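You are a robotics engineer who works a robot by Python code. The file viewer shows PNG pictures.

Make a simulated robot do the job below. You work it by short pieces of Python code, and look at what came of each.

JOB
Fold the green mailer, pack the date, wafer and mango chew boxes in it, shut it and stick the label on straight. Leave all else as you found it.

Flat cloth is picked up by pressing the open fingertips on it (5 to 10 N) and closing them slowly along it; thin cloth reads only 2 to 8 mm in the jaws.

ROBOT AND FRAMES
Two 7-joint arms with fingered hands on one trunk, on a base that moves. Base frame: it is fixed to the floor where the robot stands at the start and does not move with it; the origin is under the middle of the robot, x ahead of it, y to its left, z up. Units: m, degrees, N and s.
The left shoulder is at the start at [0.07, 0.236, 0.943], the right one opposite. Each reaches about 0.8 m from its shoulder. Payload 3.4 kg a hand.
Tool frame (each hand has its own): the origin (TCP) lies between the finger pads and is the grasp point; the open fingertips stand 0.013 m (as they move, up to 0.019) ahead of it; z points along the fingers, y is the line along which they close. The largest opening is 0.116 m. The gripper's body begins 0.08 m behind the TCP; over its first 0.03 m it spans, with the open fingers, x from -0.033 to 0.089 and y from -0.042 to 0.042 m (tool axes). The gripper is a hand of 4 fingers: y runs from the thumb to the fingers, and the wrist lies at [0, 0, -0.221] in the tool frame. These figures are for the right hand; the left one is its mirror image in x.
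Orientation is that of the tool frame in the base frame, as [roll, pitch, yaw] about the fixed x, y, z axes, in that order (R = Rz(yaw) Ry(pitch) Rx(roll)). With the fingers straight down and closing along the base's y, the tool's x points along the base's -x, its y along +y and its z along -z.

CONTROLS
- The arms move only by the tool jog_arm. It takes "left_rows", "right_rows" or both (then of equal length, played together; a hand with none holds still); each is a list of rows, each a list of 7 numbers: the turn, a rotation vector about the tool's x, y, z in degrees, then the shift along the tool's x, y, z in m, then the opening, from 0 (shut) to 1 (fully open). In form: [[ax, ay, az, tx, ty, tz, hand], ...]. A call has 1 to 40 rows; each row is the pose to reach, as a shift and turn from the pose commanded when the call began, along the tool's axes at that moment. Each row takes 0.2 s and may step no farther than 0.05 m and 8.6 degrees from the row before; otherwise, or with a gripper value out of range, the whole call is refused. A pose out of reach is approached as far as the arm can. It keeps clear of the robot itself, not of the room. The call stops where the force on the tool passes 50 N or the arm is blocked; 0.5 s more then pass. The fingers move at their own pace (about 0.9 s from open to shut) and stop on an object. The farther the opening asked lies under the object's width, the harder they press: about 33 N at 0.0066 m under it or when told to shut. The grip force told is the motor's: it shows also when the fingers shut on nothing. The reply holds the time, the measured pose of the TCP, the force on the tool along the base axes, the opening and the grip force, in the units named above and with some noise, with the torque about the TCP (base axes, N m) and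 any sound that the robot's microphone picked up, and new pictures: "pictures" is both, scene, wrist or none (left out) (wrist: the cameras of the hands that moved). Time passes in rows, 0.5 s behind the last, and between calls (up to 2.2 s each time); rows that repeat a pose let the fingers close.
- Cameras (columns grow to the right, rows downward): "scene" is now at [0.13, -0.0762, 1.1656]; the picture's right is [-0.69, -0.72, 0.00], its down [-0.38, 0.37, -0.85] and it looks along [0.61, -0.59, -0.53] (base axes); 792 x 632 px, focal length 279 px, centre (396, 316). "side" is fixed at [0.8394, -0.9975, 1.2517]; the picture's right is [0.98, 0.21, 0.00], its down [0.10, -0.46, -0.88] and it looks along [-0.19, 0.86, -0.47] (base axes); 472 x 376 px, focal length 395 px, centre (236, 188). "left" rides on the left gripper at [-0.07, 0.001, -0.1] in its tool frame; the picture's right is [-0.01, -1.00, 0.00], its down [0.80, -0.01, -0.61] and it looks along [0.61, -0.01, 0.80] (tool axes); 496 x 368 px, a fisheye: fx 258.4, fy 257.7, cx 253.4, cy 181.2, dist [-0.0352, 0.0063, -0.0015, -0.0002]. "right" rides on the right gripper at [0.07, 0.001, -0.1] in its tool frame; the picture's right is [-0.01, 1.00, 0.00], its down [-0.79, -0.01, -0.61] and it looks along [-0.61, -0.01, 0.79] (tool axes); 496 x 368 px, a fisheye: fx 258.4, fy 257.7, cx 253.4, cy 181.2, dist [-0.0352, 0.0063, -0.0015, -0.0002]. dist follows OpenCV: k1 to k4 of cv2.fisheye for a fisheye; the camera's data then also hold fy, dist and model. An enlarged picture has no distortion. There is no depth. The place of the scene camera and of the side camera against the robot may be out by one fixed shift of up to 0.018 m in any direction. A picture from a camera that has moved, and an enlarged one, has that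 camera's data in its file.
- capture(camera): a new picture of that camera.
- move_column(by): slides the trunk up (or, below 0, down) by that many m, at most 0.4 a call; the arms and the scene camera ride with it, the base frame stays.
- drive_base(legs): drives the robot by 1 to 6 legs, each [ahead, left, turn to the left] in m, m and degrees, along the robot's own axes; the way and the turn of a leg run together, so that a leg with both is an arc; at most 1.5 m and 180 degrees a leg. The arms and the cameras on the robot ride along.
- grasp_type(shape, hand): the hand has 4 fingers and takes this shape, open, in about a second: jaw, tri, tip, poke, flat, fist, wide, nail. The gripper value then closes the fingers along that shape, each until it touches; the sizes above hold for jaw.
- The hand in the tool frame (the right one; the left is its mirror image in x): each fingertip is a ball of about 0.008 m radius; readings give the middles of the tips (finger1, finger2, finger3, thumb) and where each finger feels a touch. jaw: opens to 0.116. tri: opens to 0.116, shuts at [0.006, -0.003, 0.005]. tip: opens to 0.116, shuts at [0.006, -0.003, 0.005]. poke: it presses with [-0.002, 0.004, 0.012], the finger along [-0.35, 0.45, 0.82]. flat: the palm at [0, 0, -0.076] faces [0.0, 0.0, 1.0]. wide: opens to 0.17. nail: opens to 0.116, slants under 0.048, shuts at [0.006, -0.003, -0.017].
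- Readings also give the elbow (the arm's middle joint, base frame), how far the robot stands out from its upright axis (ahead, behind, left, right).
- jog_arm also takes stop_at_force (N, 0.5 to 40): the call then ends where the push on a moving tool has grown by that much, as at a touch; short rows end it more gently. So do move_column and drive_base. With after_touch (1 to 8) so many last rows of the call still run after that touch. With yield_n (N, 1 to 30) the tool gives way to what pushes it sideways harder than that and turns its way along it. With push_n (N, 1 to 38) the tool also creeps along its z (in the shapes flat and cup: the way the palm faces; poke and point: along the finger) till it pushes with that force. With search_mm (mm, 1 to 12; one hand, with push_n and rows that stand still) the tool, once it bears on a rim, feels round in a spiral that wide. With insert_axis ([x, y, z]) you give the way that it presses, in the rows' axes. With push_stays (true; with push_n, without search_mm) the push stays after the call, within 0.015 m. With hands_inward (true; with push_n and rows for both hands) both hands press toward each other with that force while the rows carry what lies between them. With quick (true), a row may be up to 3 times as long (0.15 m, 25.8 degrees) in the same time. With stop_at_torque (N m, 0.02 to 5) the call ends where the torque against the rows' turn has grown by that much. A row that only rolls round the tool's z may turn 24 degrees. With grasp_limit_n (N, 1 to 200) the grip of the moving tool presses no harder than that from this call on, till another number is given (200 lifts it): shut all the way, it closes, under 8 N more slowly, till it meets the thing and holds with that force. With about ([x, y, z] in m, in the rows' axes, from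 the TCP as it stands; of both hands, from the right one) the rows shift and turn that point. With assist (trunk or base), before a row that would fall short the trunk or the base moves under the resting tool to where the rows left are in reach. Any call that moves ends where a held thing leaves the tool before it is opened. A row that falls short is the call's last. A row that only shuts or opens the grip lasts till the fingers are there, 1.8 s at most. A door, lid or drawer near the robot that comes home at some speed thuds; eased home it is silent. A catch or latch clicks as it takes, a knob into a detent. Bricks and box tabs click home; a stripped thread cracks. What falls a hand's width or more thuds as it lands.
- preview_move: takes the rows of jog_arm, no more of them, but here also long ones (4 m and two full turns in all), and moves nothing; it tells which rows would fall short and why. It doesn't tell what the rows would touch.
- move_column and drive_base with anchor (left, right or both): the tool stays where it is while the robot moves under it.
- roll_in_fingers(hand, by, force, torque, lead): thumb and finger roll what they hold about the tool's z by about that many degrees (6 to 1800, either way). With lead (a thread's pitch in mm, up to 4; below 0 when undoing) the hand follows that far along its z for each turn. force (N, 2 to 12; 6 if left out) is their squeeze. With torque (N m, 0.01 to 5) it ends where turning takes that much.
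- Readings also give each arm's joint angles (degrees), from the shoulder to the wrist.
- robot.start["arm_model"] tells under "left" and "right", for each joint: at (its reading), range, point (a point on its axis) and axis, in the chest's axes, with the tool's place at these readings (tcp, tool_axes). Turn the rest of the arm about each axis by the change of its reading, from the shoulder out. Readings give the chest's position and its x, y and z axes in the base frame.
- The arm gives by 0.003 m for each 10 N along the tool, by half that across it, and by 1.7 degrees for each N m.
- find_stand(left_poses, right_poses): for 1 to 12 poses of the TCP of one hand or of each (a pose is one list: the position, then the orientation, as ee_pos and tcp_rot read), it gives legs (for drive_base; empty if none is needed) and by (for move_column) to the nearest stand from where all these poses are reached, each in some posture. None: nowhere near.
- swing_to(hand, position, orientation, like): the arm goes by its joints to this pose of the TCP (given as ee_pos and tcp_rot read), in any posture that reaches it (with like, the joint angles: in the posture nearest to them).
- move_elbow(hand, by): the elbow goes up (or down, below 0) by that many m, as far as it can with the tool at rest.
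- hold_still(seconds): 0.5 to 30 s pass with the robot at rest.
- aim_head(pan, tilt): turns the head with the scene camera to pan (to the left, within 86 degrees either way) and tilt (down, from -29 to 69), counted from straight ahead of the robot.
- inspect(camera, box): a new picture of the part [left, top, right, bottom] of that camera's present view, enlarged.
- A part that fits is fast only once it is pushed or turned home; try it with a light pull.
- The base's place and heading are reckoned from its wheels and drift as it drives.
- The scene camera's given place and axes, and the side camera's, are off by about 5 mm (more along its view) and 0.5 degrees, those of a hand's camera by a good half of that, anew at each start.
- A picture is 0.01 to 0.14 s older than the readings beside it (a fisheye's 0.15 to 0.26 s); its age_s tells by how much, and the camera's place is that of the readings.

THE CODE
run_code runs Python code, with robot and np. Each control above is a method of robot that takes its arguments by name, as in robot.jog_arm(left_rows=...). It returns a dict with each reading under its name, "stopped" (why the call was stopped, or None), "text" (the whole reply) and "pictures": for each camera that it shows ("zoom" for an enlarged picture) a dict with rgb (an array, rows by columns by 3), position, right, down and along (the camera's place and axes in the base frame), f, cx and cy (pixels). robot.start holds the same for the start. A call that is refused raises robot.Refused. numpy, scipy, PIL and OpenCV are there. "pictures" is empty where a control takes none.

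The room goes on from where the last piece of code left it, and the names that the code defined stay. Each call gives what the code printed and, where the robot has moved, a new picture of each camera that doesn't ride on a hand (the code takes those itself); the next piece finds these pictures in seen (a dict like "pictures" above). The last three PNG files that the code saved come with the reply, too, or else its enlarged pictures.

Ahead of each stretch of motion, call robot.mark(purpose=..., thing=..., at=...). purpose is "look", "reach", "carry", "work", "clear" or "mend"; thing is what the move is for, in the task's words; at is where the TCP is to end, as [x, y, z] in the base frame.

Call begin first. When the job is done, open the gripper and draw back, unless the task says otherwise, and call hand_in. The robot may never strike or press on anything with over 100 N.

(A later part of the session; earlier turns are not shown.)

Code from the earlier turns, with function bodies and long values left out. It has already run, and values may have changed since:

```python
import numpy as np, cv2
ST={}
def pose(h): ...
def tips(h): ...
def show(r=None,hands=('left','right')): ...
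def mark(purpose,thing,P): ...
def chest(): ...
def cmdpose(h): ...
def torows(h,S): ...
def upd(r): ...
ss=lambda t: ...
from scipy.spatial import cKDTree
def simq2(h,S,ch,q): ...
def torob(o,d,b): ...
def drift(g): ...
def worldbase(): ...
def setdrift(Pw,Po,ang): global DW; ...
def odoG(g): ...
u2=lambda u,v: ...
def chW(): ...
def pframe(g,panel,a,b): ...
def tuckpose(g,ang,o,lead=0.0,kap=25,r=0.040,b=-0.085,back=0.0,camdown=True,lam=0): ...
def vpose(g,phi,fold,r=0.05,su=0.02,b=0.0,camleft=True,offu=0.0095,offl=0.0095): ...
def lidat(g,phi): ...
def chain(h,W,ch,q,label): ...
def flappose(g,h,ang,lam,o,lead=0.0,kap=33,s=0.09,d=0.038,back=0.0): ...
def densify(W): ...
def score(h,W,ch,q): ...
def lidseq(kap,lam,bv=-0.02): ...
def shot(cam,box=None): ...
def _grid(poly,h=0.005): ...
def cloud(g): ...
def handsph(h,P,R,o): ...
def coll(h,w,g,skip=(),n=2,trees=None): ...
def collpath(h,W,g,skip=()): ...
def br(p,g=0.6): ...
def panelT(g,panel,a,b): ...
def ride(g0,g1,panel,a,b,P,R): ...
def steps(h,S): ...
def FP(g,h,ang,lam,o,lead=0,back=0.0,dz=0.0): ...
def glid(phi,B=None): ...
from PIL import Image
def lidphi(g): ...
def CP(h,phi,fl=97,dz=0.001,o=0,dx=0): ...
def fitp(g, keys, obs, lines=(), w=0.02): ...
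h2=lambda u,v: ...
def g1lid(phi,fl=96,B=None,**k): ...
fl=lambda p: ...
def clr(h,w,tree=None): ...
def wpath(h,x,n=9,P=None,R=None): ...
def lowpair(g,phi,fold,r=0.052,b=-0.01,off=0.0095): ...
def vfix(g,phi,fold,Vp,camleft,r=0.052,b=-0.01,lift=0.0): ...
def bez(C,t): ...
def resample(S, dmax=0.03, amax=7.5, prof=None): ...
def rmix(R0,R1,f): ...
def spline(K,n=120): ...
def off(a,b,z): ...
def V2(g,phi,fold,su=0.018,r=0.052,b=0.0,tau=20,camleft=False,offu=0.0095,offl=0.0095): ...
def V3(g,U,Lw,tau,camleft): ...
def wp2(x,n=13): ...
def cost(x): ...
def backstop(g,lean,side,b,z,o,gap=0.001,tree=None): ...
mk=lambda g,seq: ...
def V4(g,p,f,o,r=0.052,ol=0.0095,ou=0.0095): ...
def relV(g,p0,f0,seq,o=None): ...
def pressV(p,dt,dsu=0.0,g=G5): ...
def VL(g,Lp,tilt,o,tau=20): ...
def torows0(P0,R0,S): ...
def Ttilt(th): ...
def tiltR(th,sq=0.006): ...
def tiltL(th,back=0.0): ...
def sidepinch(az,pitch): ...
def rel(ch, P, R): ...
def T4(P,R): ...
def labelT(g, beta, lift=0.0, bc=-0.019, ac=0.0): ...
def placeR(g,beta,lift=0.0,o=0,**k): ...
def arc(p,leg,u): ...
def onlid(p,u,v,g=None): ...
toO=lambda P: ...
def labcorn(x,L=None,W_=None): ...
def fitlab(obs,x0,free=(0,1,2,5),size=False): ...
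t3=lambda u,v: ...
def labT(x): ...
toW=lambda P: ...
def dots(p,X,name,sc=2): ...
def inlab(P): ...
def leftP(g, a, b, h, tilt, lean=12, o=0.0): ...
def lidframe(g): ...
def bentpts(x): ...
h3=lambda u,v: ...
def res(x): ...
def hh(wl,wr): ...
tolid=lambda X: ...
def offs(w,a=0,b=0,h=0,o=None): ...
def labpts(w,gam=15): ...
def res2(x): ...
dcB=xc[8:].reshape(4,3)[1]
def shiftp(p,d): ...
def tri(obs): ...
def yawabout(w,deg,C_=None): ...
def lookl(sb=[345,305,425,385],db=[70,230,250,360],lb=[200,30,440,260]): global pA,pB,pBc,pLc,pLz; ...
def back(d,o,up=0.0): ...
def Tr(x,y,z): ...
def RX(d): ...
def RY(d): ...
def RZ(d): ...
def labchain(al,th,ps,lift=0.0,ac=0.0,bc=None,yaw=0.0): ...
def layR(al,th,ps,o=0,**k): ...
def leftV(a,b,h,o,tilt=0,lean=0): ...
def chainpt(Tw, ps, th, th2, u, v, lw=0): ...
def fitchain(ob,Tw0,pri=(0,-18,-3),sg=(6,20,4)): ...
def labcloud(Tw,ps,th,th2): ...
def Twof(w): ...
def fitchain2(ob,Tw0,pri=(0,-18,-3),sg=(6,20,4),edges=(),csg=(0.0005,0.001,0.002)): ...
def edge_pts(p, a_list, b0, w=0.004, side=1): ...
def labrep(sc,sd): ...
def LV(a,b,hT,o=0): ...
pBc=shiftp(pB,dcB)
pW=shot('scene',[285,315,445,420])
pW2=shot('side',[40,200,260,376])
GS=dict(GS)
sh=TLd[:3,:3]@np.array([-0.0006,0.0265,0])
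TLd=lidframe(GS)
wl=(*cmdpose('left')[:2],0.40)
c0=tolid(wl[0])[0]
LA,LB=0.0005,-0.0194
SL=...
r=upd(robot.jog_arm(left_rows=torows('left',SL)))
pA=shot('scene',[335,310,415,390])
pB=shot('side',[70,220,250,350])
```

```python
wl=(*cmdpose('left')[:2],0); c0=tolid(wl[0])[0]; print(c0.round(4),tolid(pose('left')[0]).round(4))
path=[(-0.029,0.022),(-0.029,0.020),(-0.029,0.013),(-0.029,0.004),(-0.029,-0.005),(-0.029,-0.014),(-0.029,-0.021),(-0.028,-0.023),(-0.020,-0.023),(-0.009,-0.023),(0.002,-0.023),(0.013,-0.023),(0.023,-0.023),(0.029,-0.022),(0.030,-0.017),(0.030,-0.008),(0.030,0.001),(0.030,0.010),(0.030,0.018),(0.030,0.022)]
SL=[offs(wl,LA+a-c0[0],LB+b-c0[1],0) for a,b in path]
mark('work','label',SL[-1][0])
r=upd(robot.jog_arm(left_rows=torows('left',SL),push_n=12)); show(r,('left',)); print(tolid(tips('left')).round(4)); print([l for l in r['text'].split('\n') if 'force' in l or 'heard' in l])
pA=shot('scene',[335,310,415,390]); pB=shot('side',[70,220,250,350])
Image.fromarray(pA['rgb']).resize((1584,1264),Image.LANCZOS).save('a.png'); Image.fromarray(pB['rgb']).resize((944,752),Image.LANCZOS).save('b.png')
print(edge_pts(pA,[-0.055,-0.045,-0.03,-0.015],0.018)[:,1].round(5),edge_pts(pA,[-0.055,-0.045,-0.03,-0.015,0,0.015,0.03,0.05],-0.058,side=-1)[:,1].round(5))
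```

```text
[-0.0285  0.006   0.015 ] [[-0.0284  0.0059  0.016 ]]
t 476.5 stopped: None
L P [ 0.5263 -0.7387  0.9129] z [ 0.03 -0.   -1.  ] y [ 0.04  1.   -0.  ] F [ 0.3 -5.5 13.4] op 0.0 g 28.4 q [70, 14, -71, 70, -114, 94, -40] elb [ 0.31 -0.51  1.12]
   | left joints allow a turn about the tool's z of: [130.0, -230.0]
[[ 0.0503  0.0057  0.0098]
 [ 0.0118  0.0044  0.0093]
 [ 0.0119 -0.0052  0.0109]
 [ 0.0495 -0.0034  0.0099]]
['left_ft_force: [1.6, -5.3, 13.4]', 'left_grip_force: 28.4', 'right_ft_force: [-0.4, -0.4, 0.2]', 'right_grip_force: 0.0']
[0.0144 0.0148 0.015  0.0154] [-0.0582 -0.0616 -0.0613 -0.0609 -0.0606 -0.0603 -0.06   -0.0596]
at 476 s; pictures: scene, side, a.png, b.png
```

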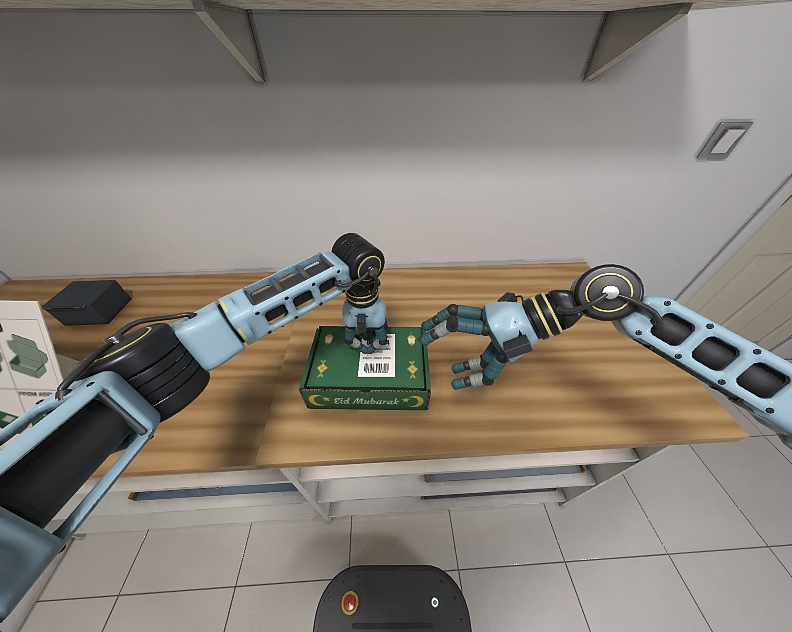

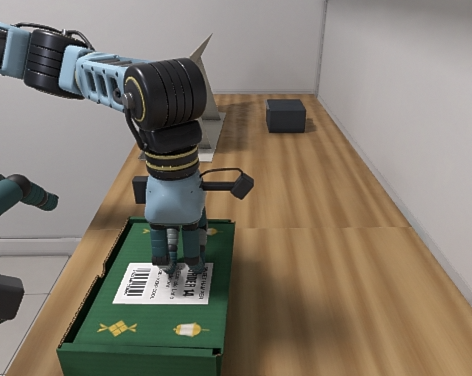

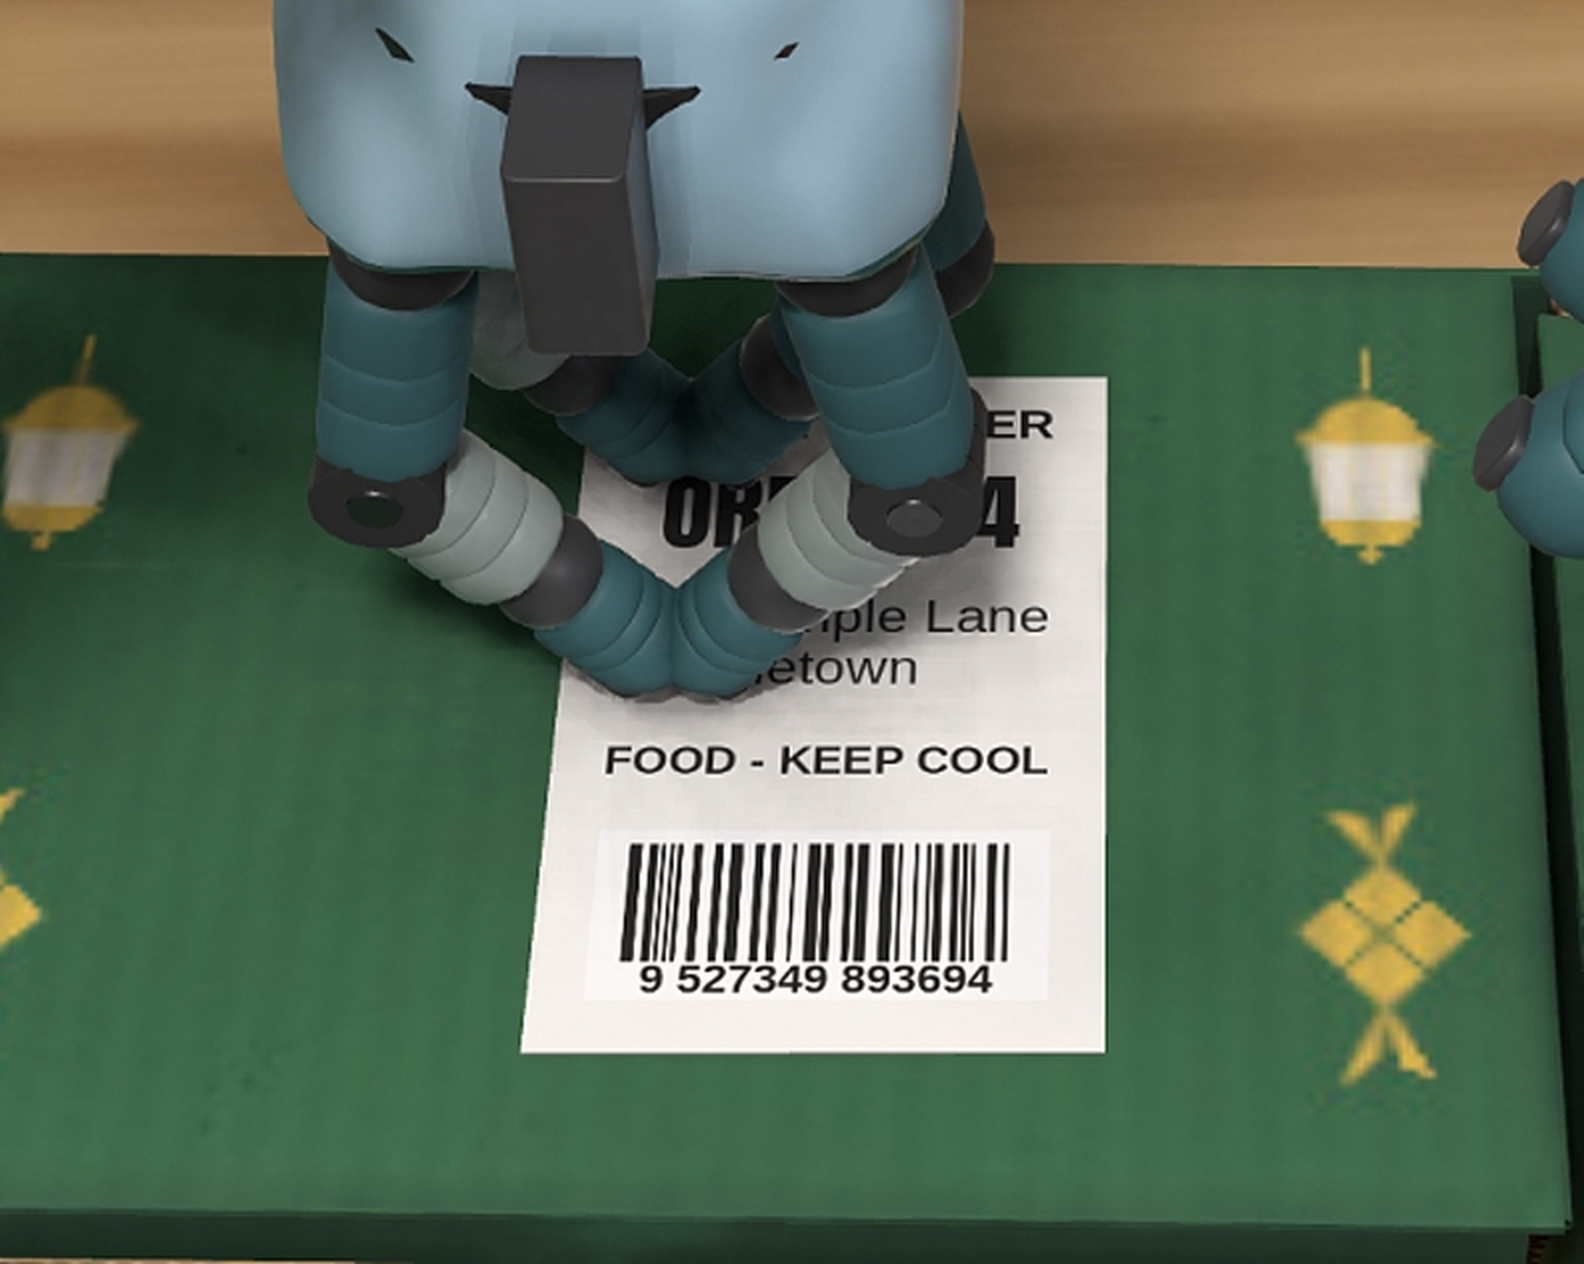

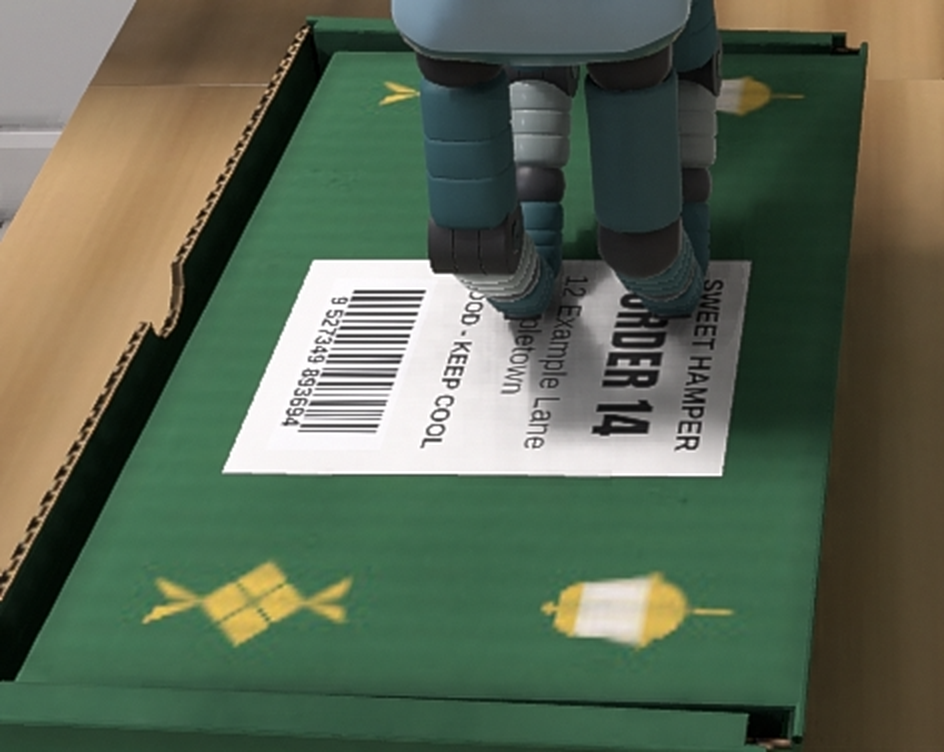

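```python
pW=shot('scene',[285,315,445,420]); Image.fromarray(pW['rgb']).resize((1584,1264),Image.LANCZOS).save('a.png')
pW2=shot('side',[40,200,260,376]); Image.fromarray(pW2['rgb']).resize((472*3,376*3),Image.LANCZOS).save('b.png')
pLf=shot('left'); Image.fromarray(pLf['rgb']).resize((496*3,368*3),Image.LANCZOS).save('c.png')
pBc=shiftp(pB,dcB)
print('ket R',tri([(pA,h2(1383,933)),(pBc,h2(254,604))]),'lantern R',tri([(pA,h2(1371,564)),(pBc,h2(541,608))]),'label FL',tri([(pA,h2(521,1053)),(pBc,h2(312,260))]),'FR',tri([(pA,h2(1105,1052)),(pBc,h2(222,472))]),'TR',tri([(pA,h2(1107,377)),(pBc,h2(723,476))]))
```

```text
ket R (array([-0.0256, -0.0985, -0.0017]), [0.0, 0.0]) lantern R (array([ 0.0365, -0.0978, -0.0016]), [0.0003, 0.0003]) label FL (array([-0.0477,  0.0146,  0.0004]), [0.0, 0.0]) FR (array([-0.0454, -0.0616, -0.0003]), [0.0001, 0.0001]) TR (array([ 0.0703, -0.0589, -0.0011]), [0.0006, 0.0006])
at 476 s; pictures: a.png, b.png, c.png
```

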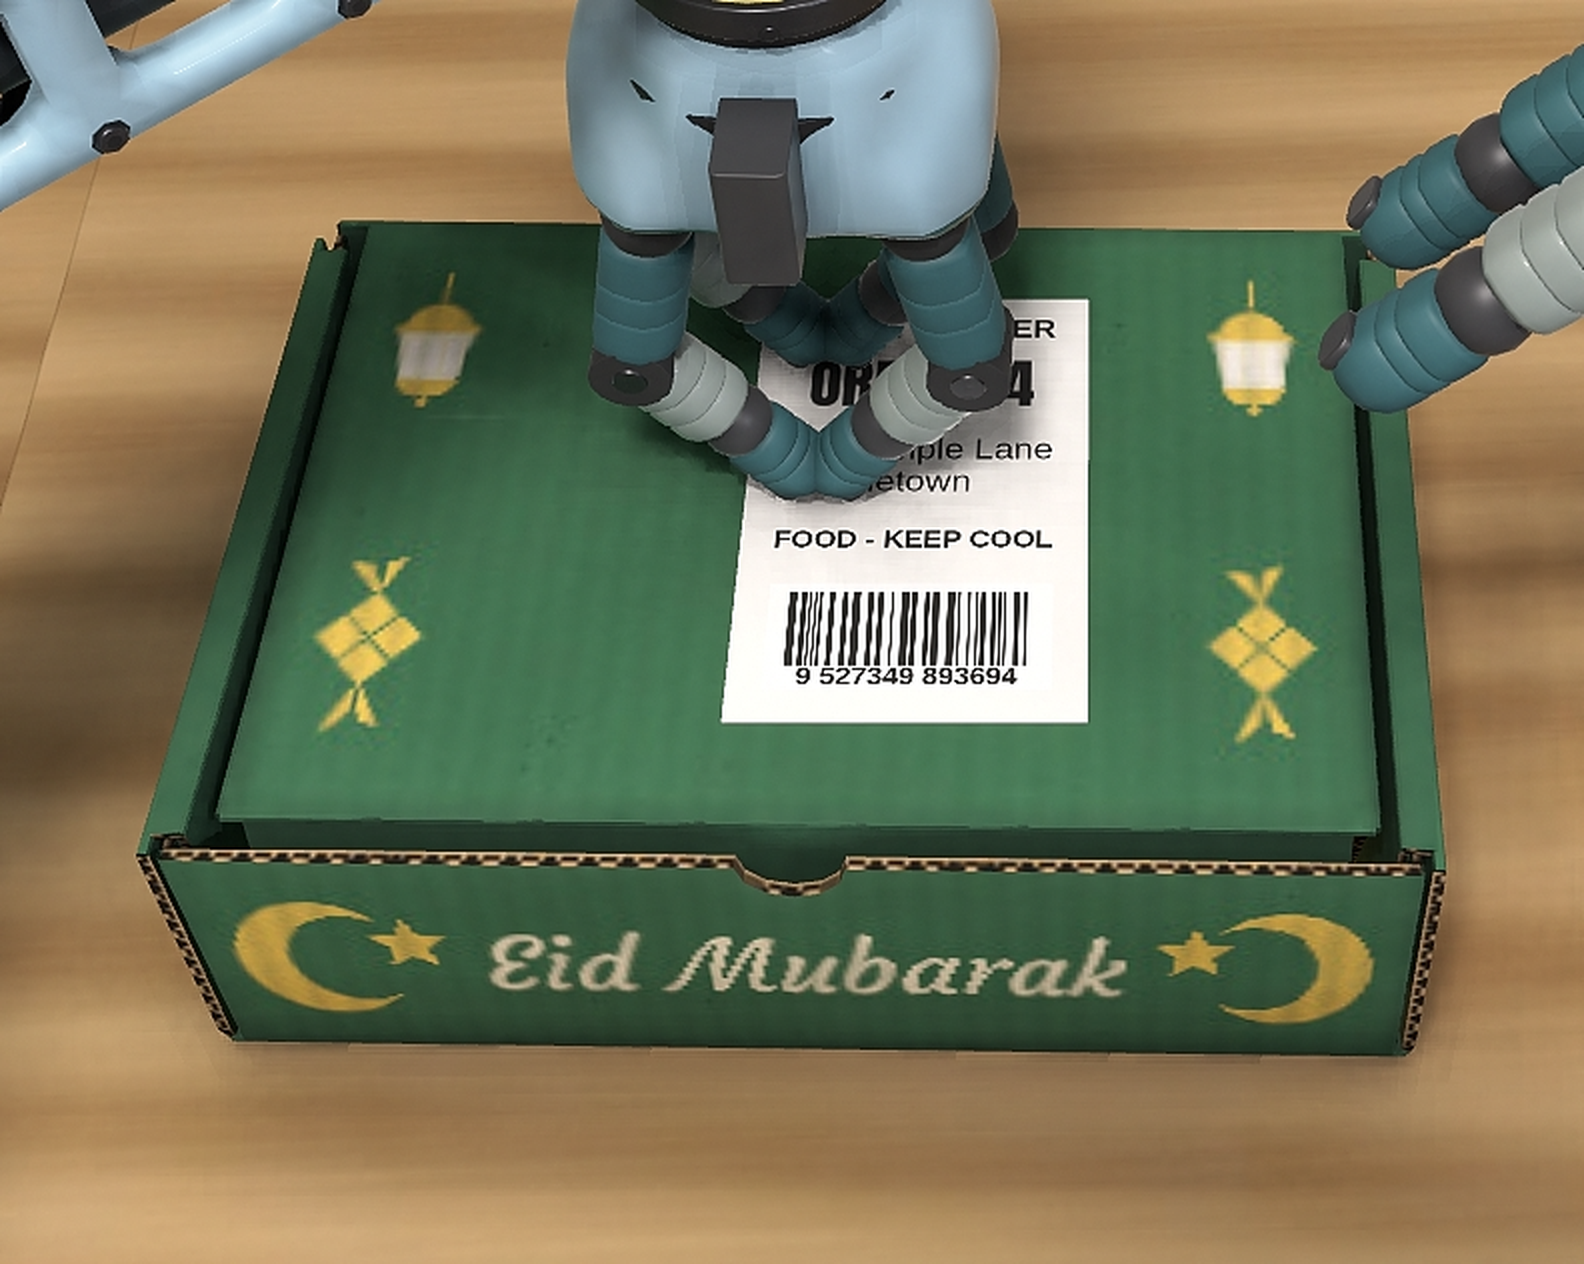

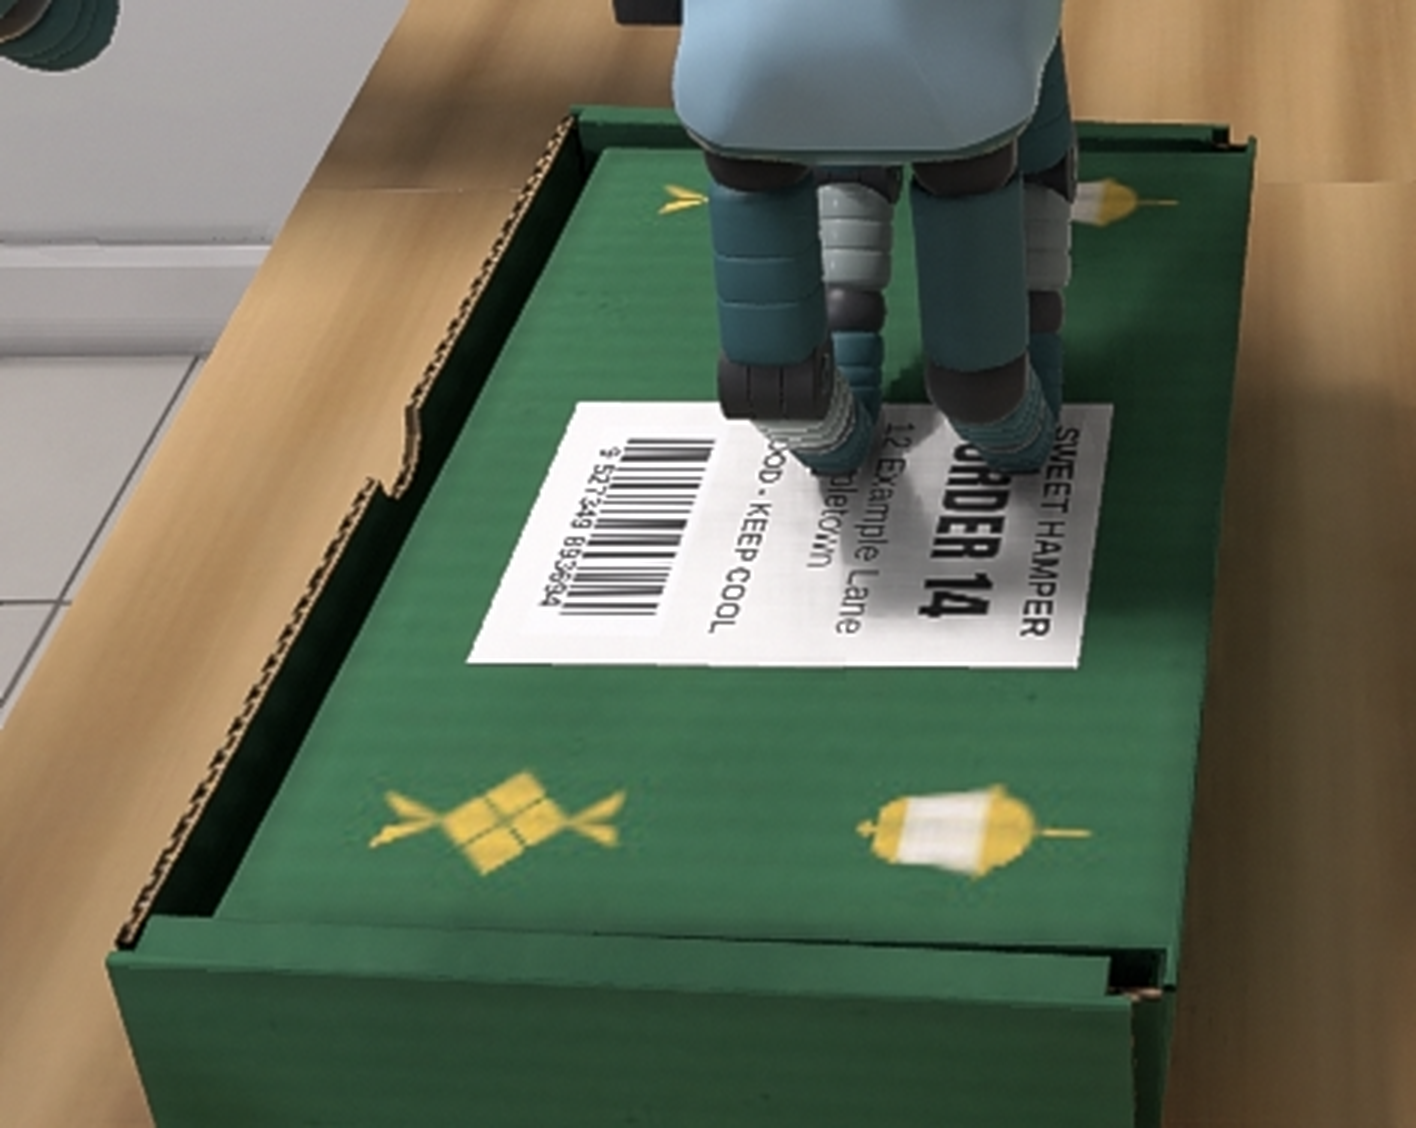

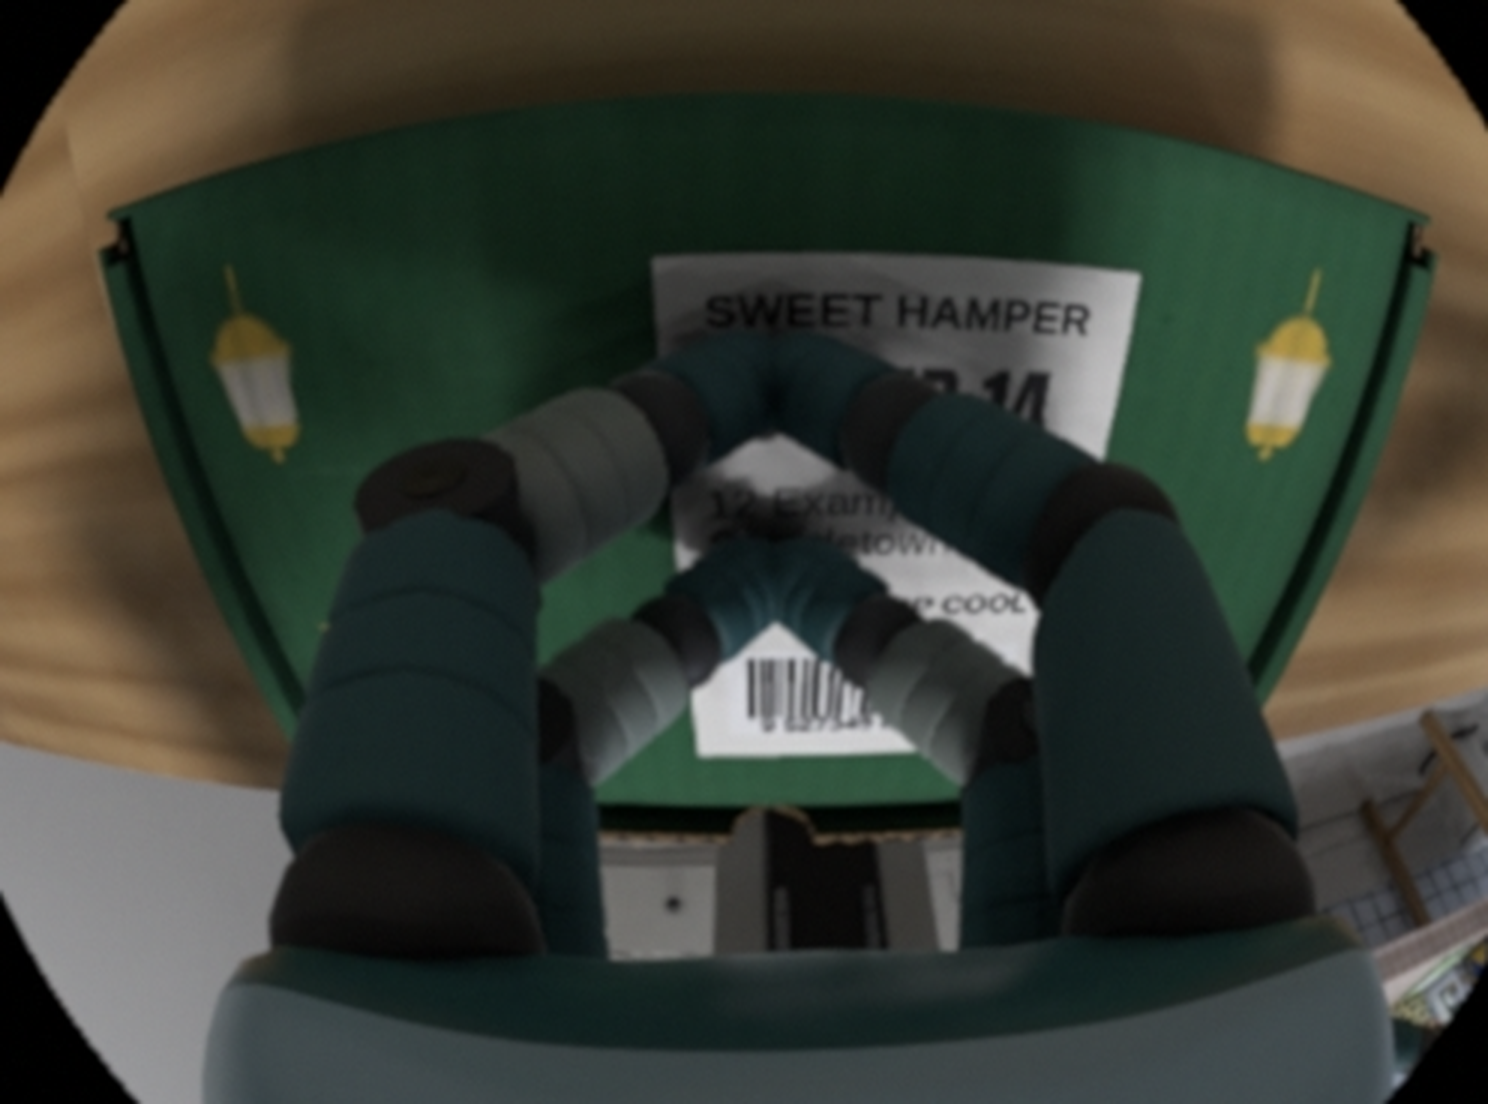

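```python
wl=(*cmdpose('left')[:2],0); c0=tolid(wl[0])[0]; print(c0.round(4),tolid(pose('left')[0]).round(4))
SL=[offs(wl,-a,-b,0) for a,b in ((0.004,0.001),(0.010,0.002),(0.017,0.0025),(0.025,0.003),(0.033,0.003),(0.041,0.003),(0.047,0.003))]
mark('mend','green mailer',SL[-1][0])
r=upd(robot.jog_arm(left_rows=torows('left',SL),push_n=12)); show(r,('left',)); print(tolid(tips('left')).round(4)); print([l for l in r['text'].split('\n') if 'force' in l or 'heard' in l])
pW=shot('scene',[285,315,445,420]); Image.fromarray(pW['rgb']).resize((1584,1264),Image.LANCZOS).save('a.png')
pW2=shot('side',[40,200,260,376]); Image.fromarray(pW2['rgb']).resize((472*3,376*3),Image.LANCZOS).save('b.png')
pLf=shot('left'); Image.fromarray(pLf['rgb']).resize((496*3,368*3),Image.LANCZOS).save('c.png')
```

```text
[0.0304 0.0005 0.0098] [[ 0.0306 -0.0003  0.0139]]
t 478.5 stopped: None
L P [ 0.4818 -0.7381  0.911 ] z [ 0.03  0.   -1.  ] y [0.04 1.   0.  ] F [ 4.5  1.  12.2] op 0.0 g 28.5 q [67, 19, -72, 85, -115, 96, -31] elb [ 0.3  -0.48  1.1 ]
   | left joints allow a turn about the tool's z of: [140.0, -220.0]
[[ 0.0058  0.0047  0.0094]
 [-0.0327  0.0033  0.0088]
 [-0.0339 -0.0052  0.0098]
 [ 0.0051 -0.0044  0.0094]]
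['left_ft_force: [4.1, 2.0, 12.2]', 'left_grip_force: 28.5', 'right_ft_force: [-0.3, -0.2, -1.0]', 'right_grip_force: 0.0']
at 478 s; pictures: scene, side, a.png, b.png, c.png
```

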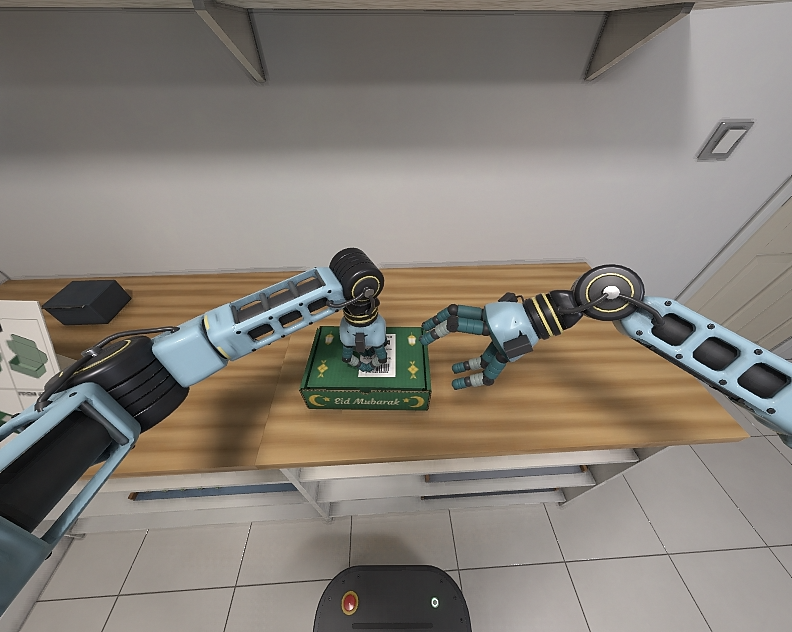

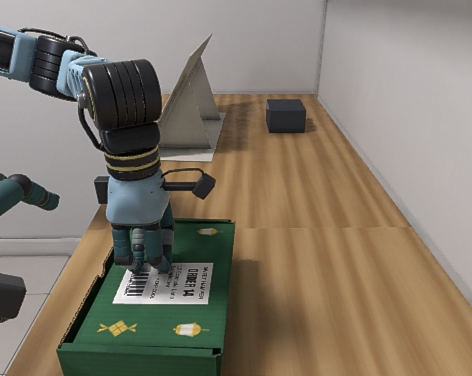

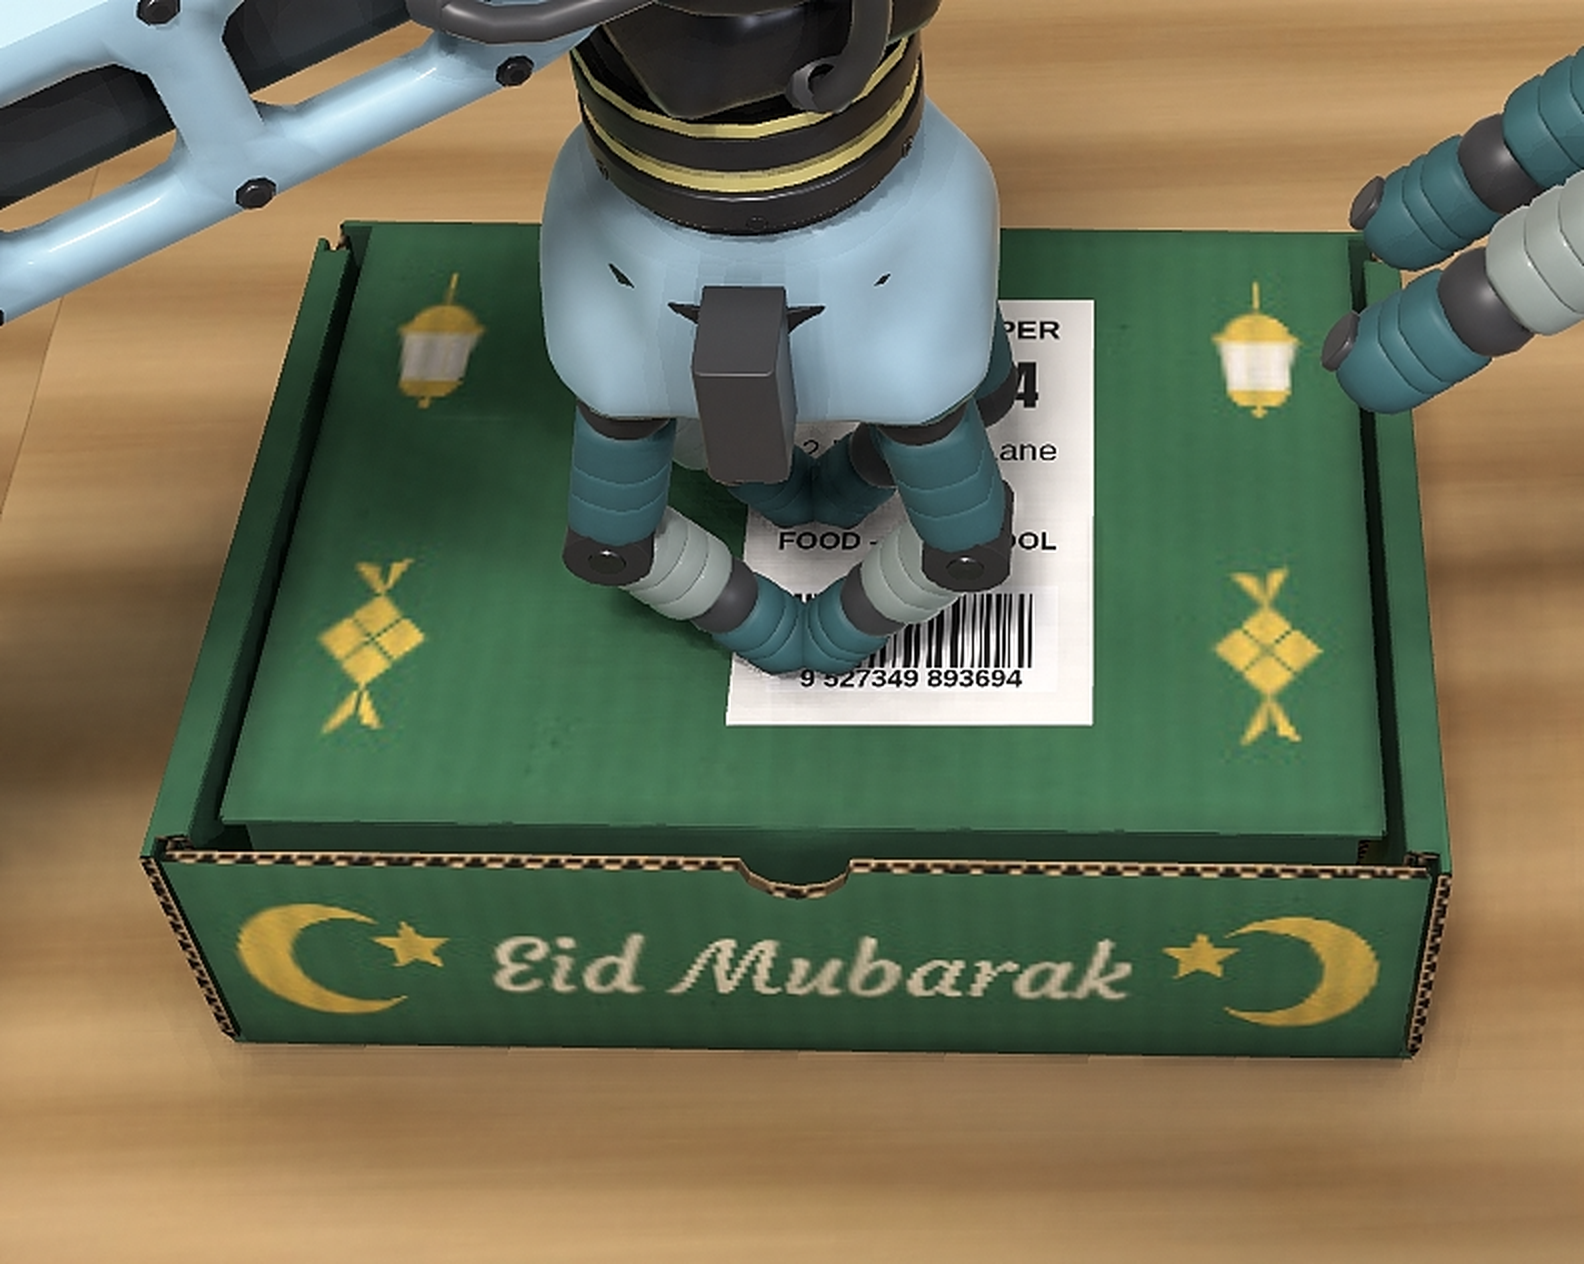

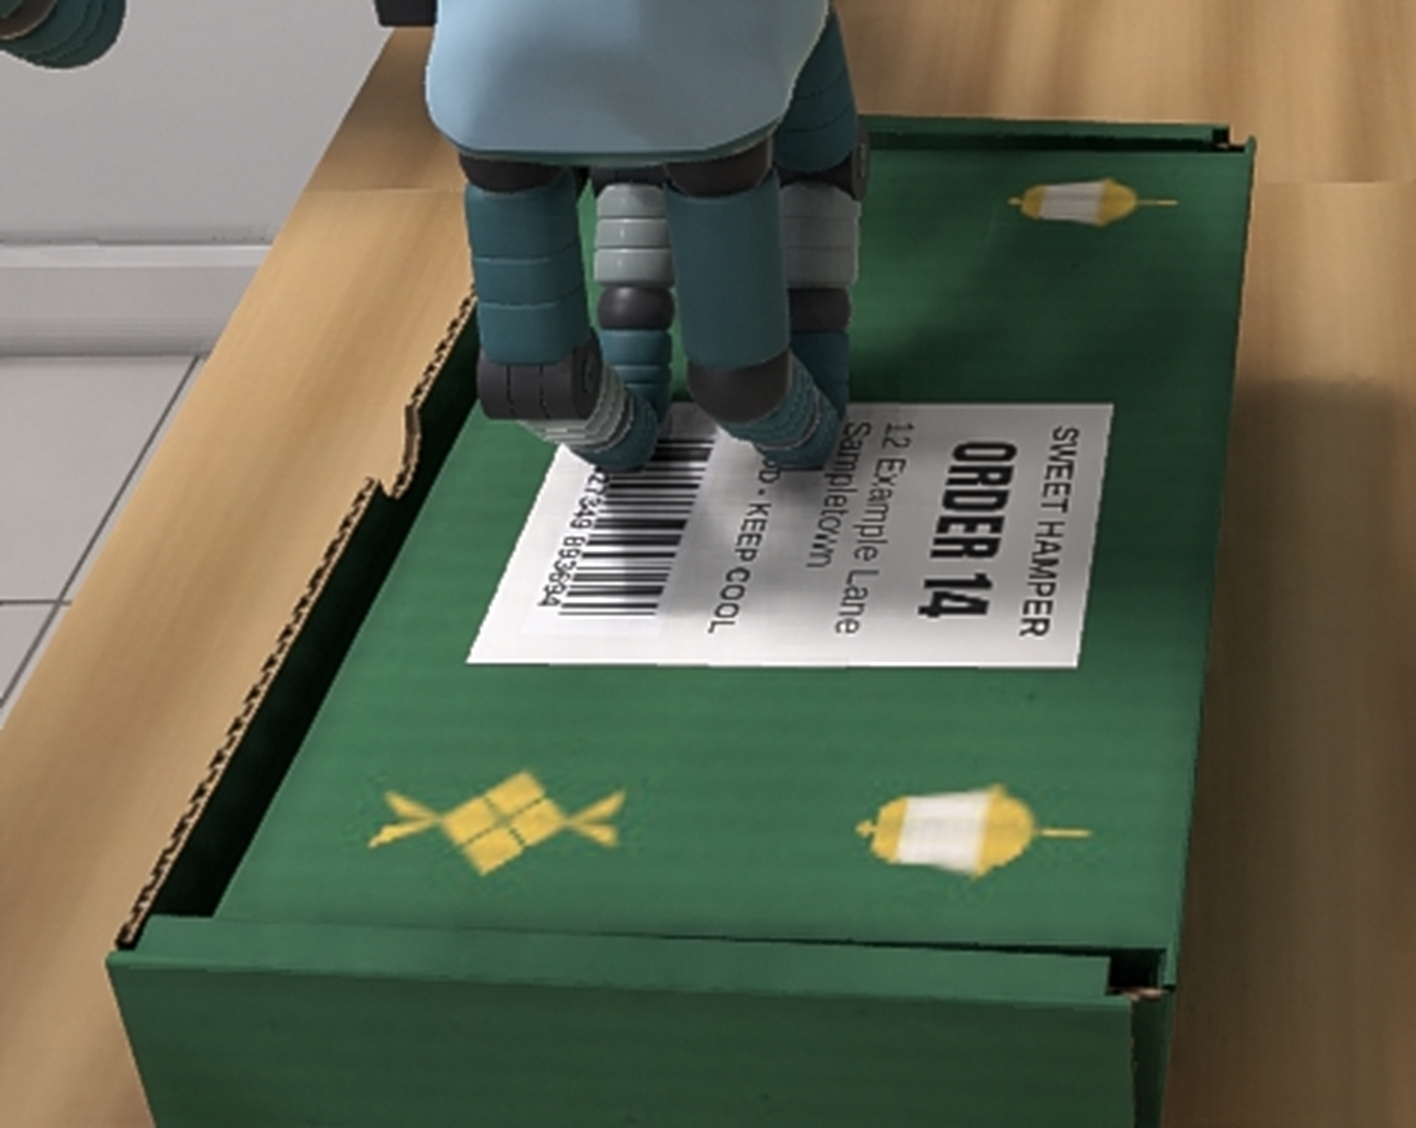

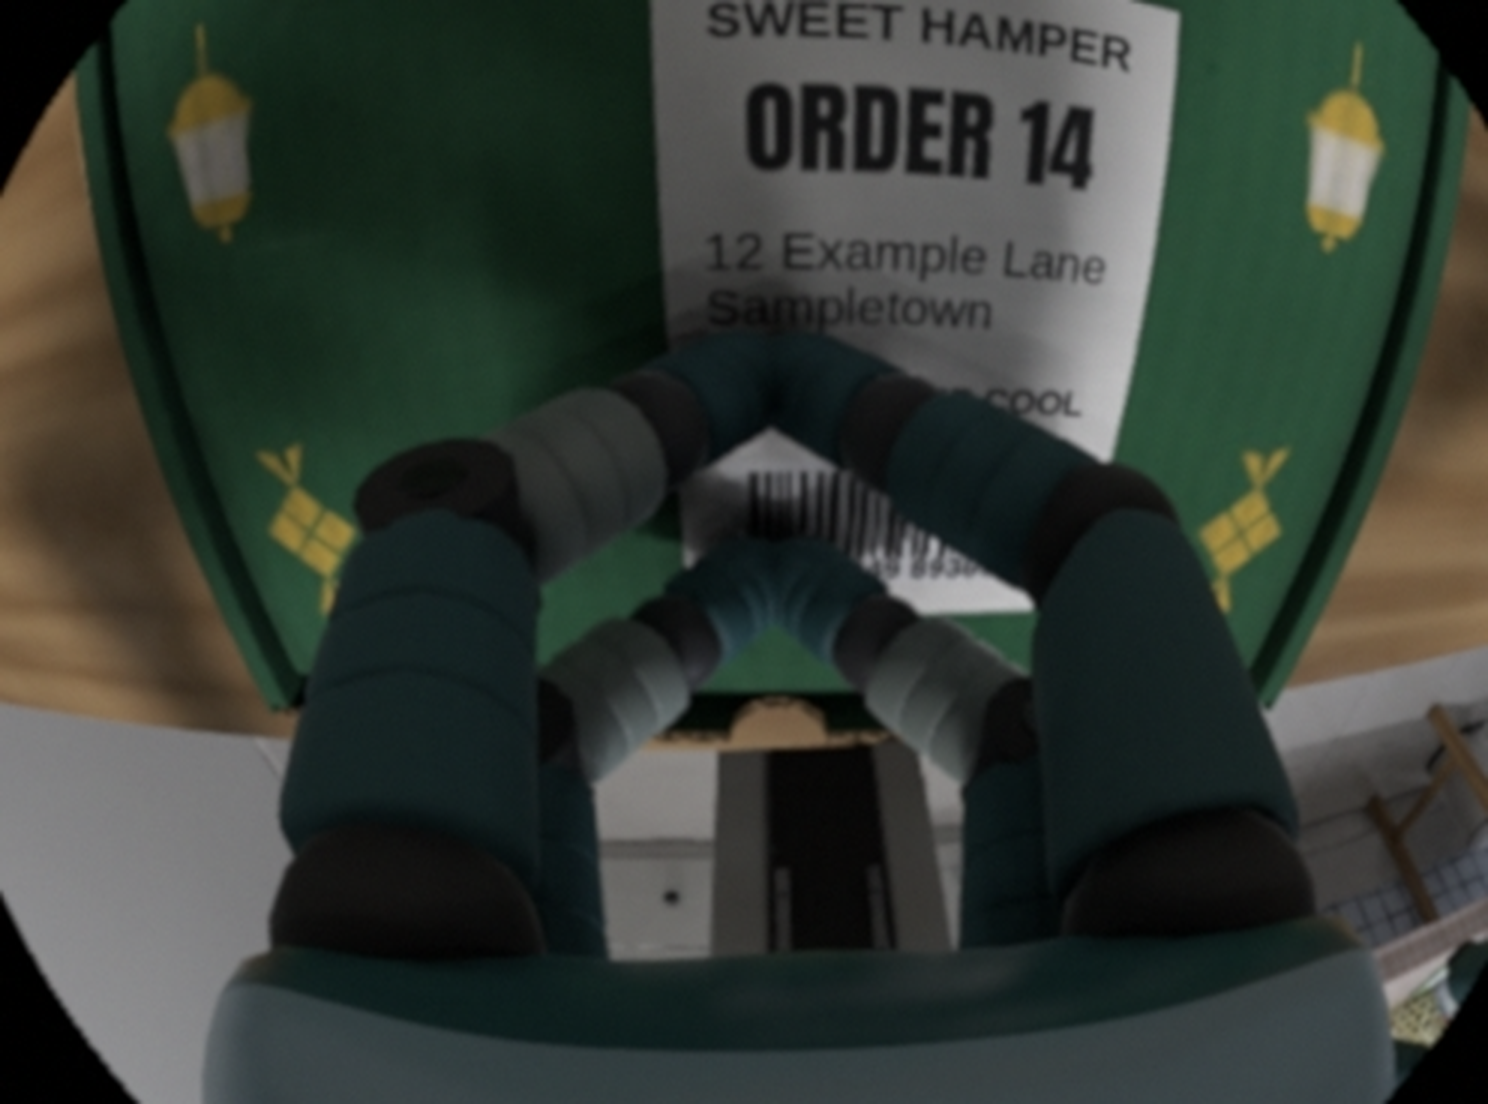

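```python
wl=(*cmdpose('left')[:2],0); c0=tolid(wl[0])[0]; print(c0.round(4),tolid(pose('left')[0]).round(4))
SL=[offs(wl,0.001,0,0.006),offs(wl,0.002,0,0.014),offs(wl,0.005,0,0.024),offs(wl,0.012,0,0.033)]
mark('clear','label',SL[-1][0])
r=upd(robot.jog_arm(left_rows=torows('left',SL))); show(r,('left',)); print([l for l in r['text'].split('\n') if 'force' in l or 'heard' in l])
def look2():
    global pW,pW2,pLf,pW2c
    pW=shot('scene',[285,315,445,420]); Image.fromarray(pW['rgb']).resize((1584,1264),Image.LANCZOS).save('a.png')
    pW2=shot('side',[40,200,260,376]); pW2c=shiftp(pW2,dcB); Image.fromarray(pW2['rgb']).resize((472*3,376*3),Image.LANCZOS).save('b.png')
    pLf=shot('left'); Image.fromarray(pLf['rgb']).resize((496*3,368*3),Image.LANCZOS).save('c.png')
look2()
```

```text
[-0.0147 -0.0015  0.0097] [[-0.0139 -0.0013  0.0134]]
t 480.5 stopped: None
L P [ 0.4906 -0.7376  0.9386] z [ 0.03  0.   -1.  ] y [0.04 1.   0.  ] F [ 0.2 -0.6  0.4] op 0.0 g 27.7 q [70, 18, -70, 83, -112, 99, -32] elb [ 0.31 -0.49  1.12]
   | left joints allow a turn about the tool's z of: [140.0, -210.0]
['left_ft_force: [0.3, -0.5, 0.4]', 'left_grip_force: 27.7', 'right_ft_force: [-0.7, 0.2, -0.7]', 'right_grip_force: 0.0']
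at 480 s; pictures: scene, side, a.png, b.png, c.png
```

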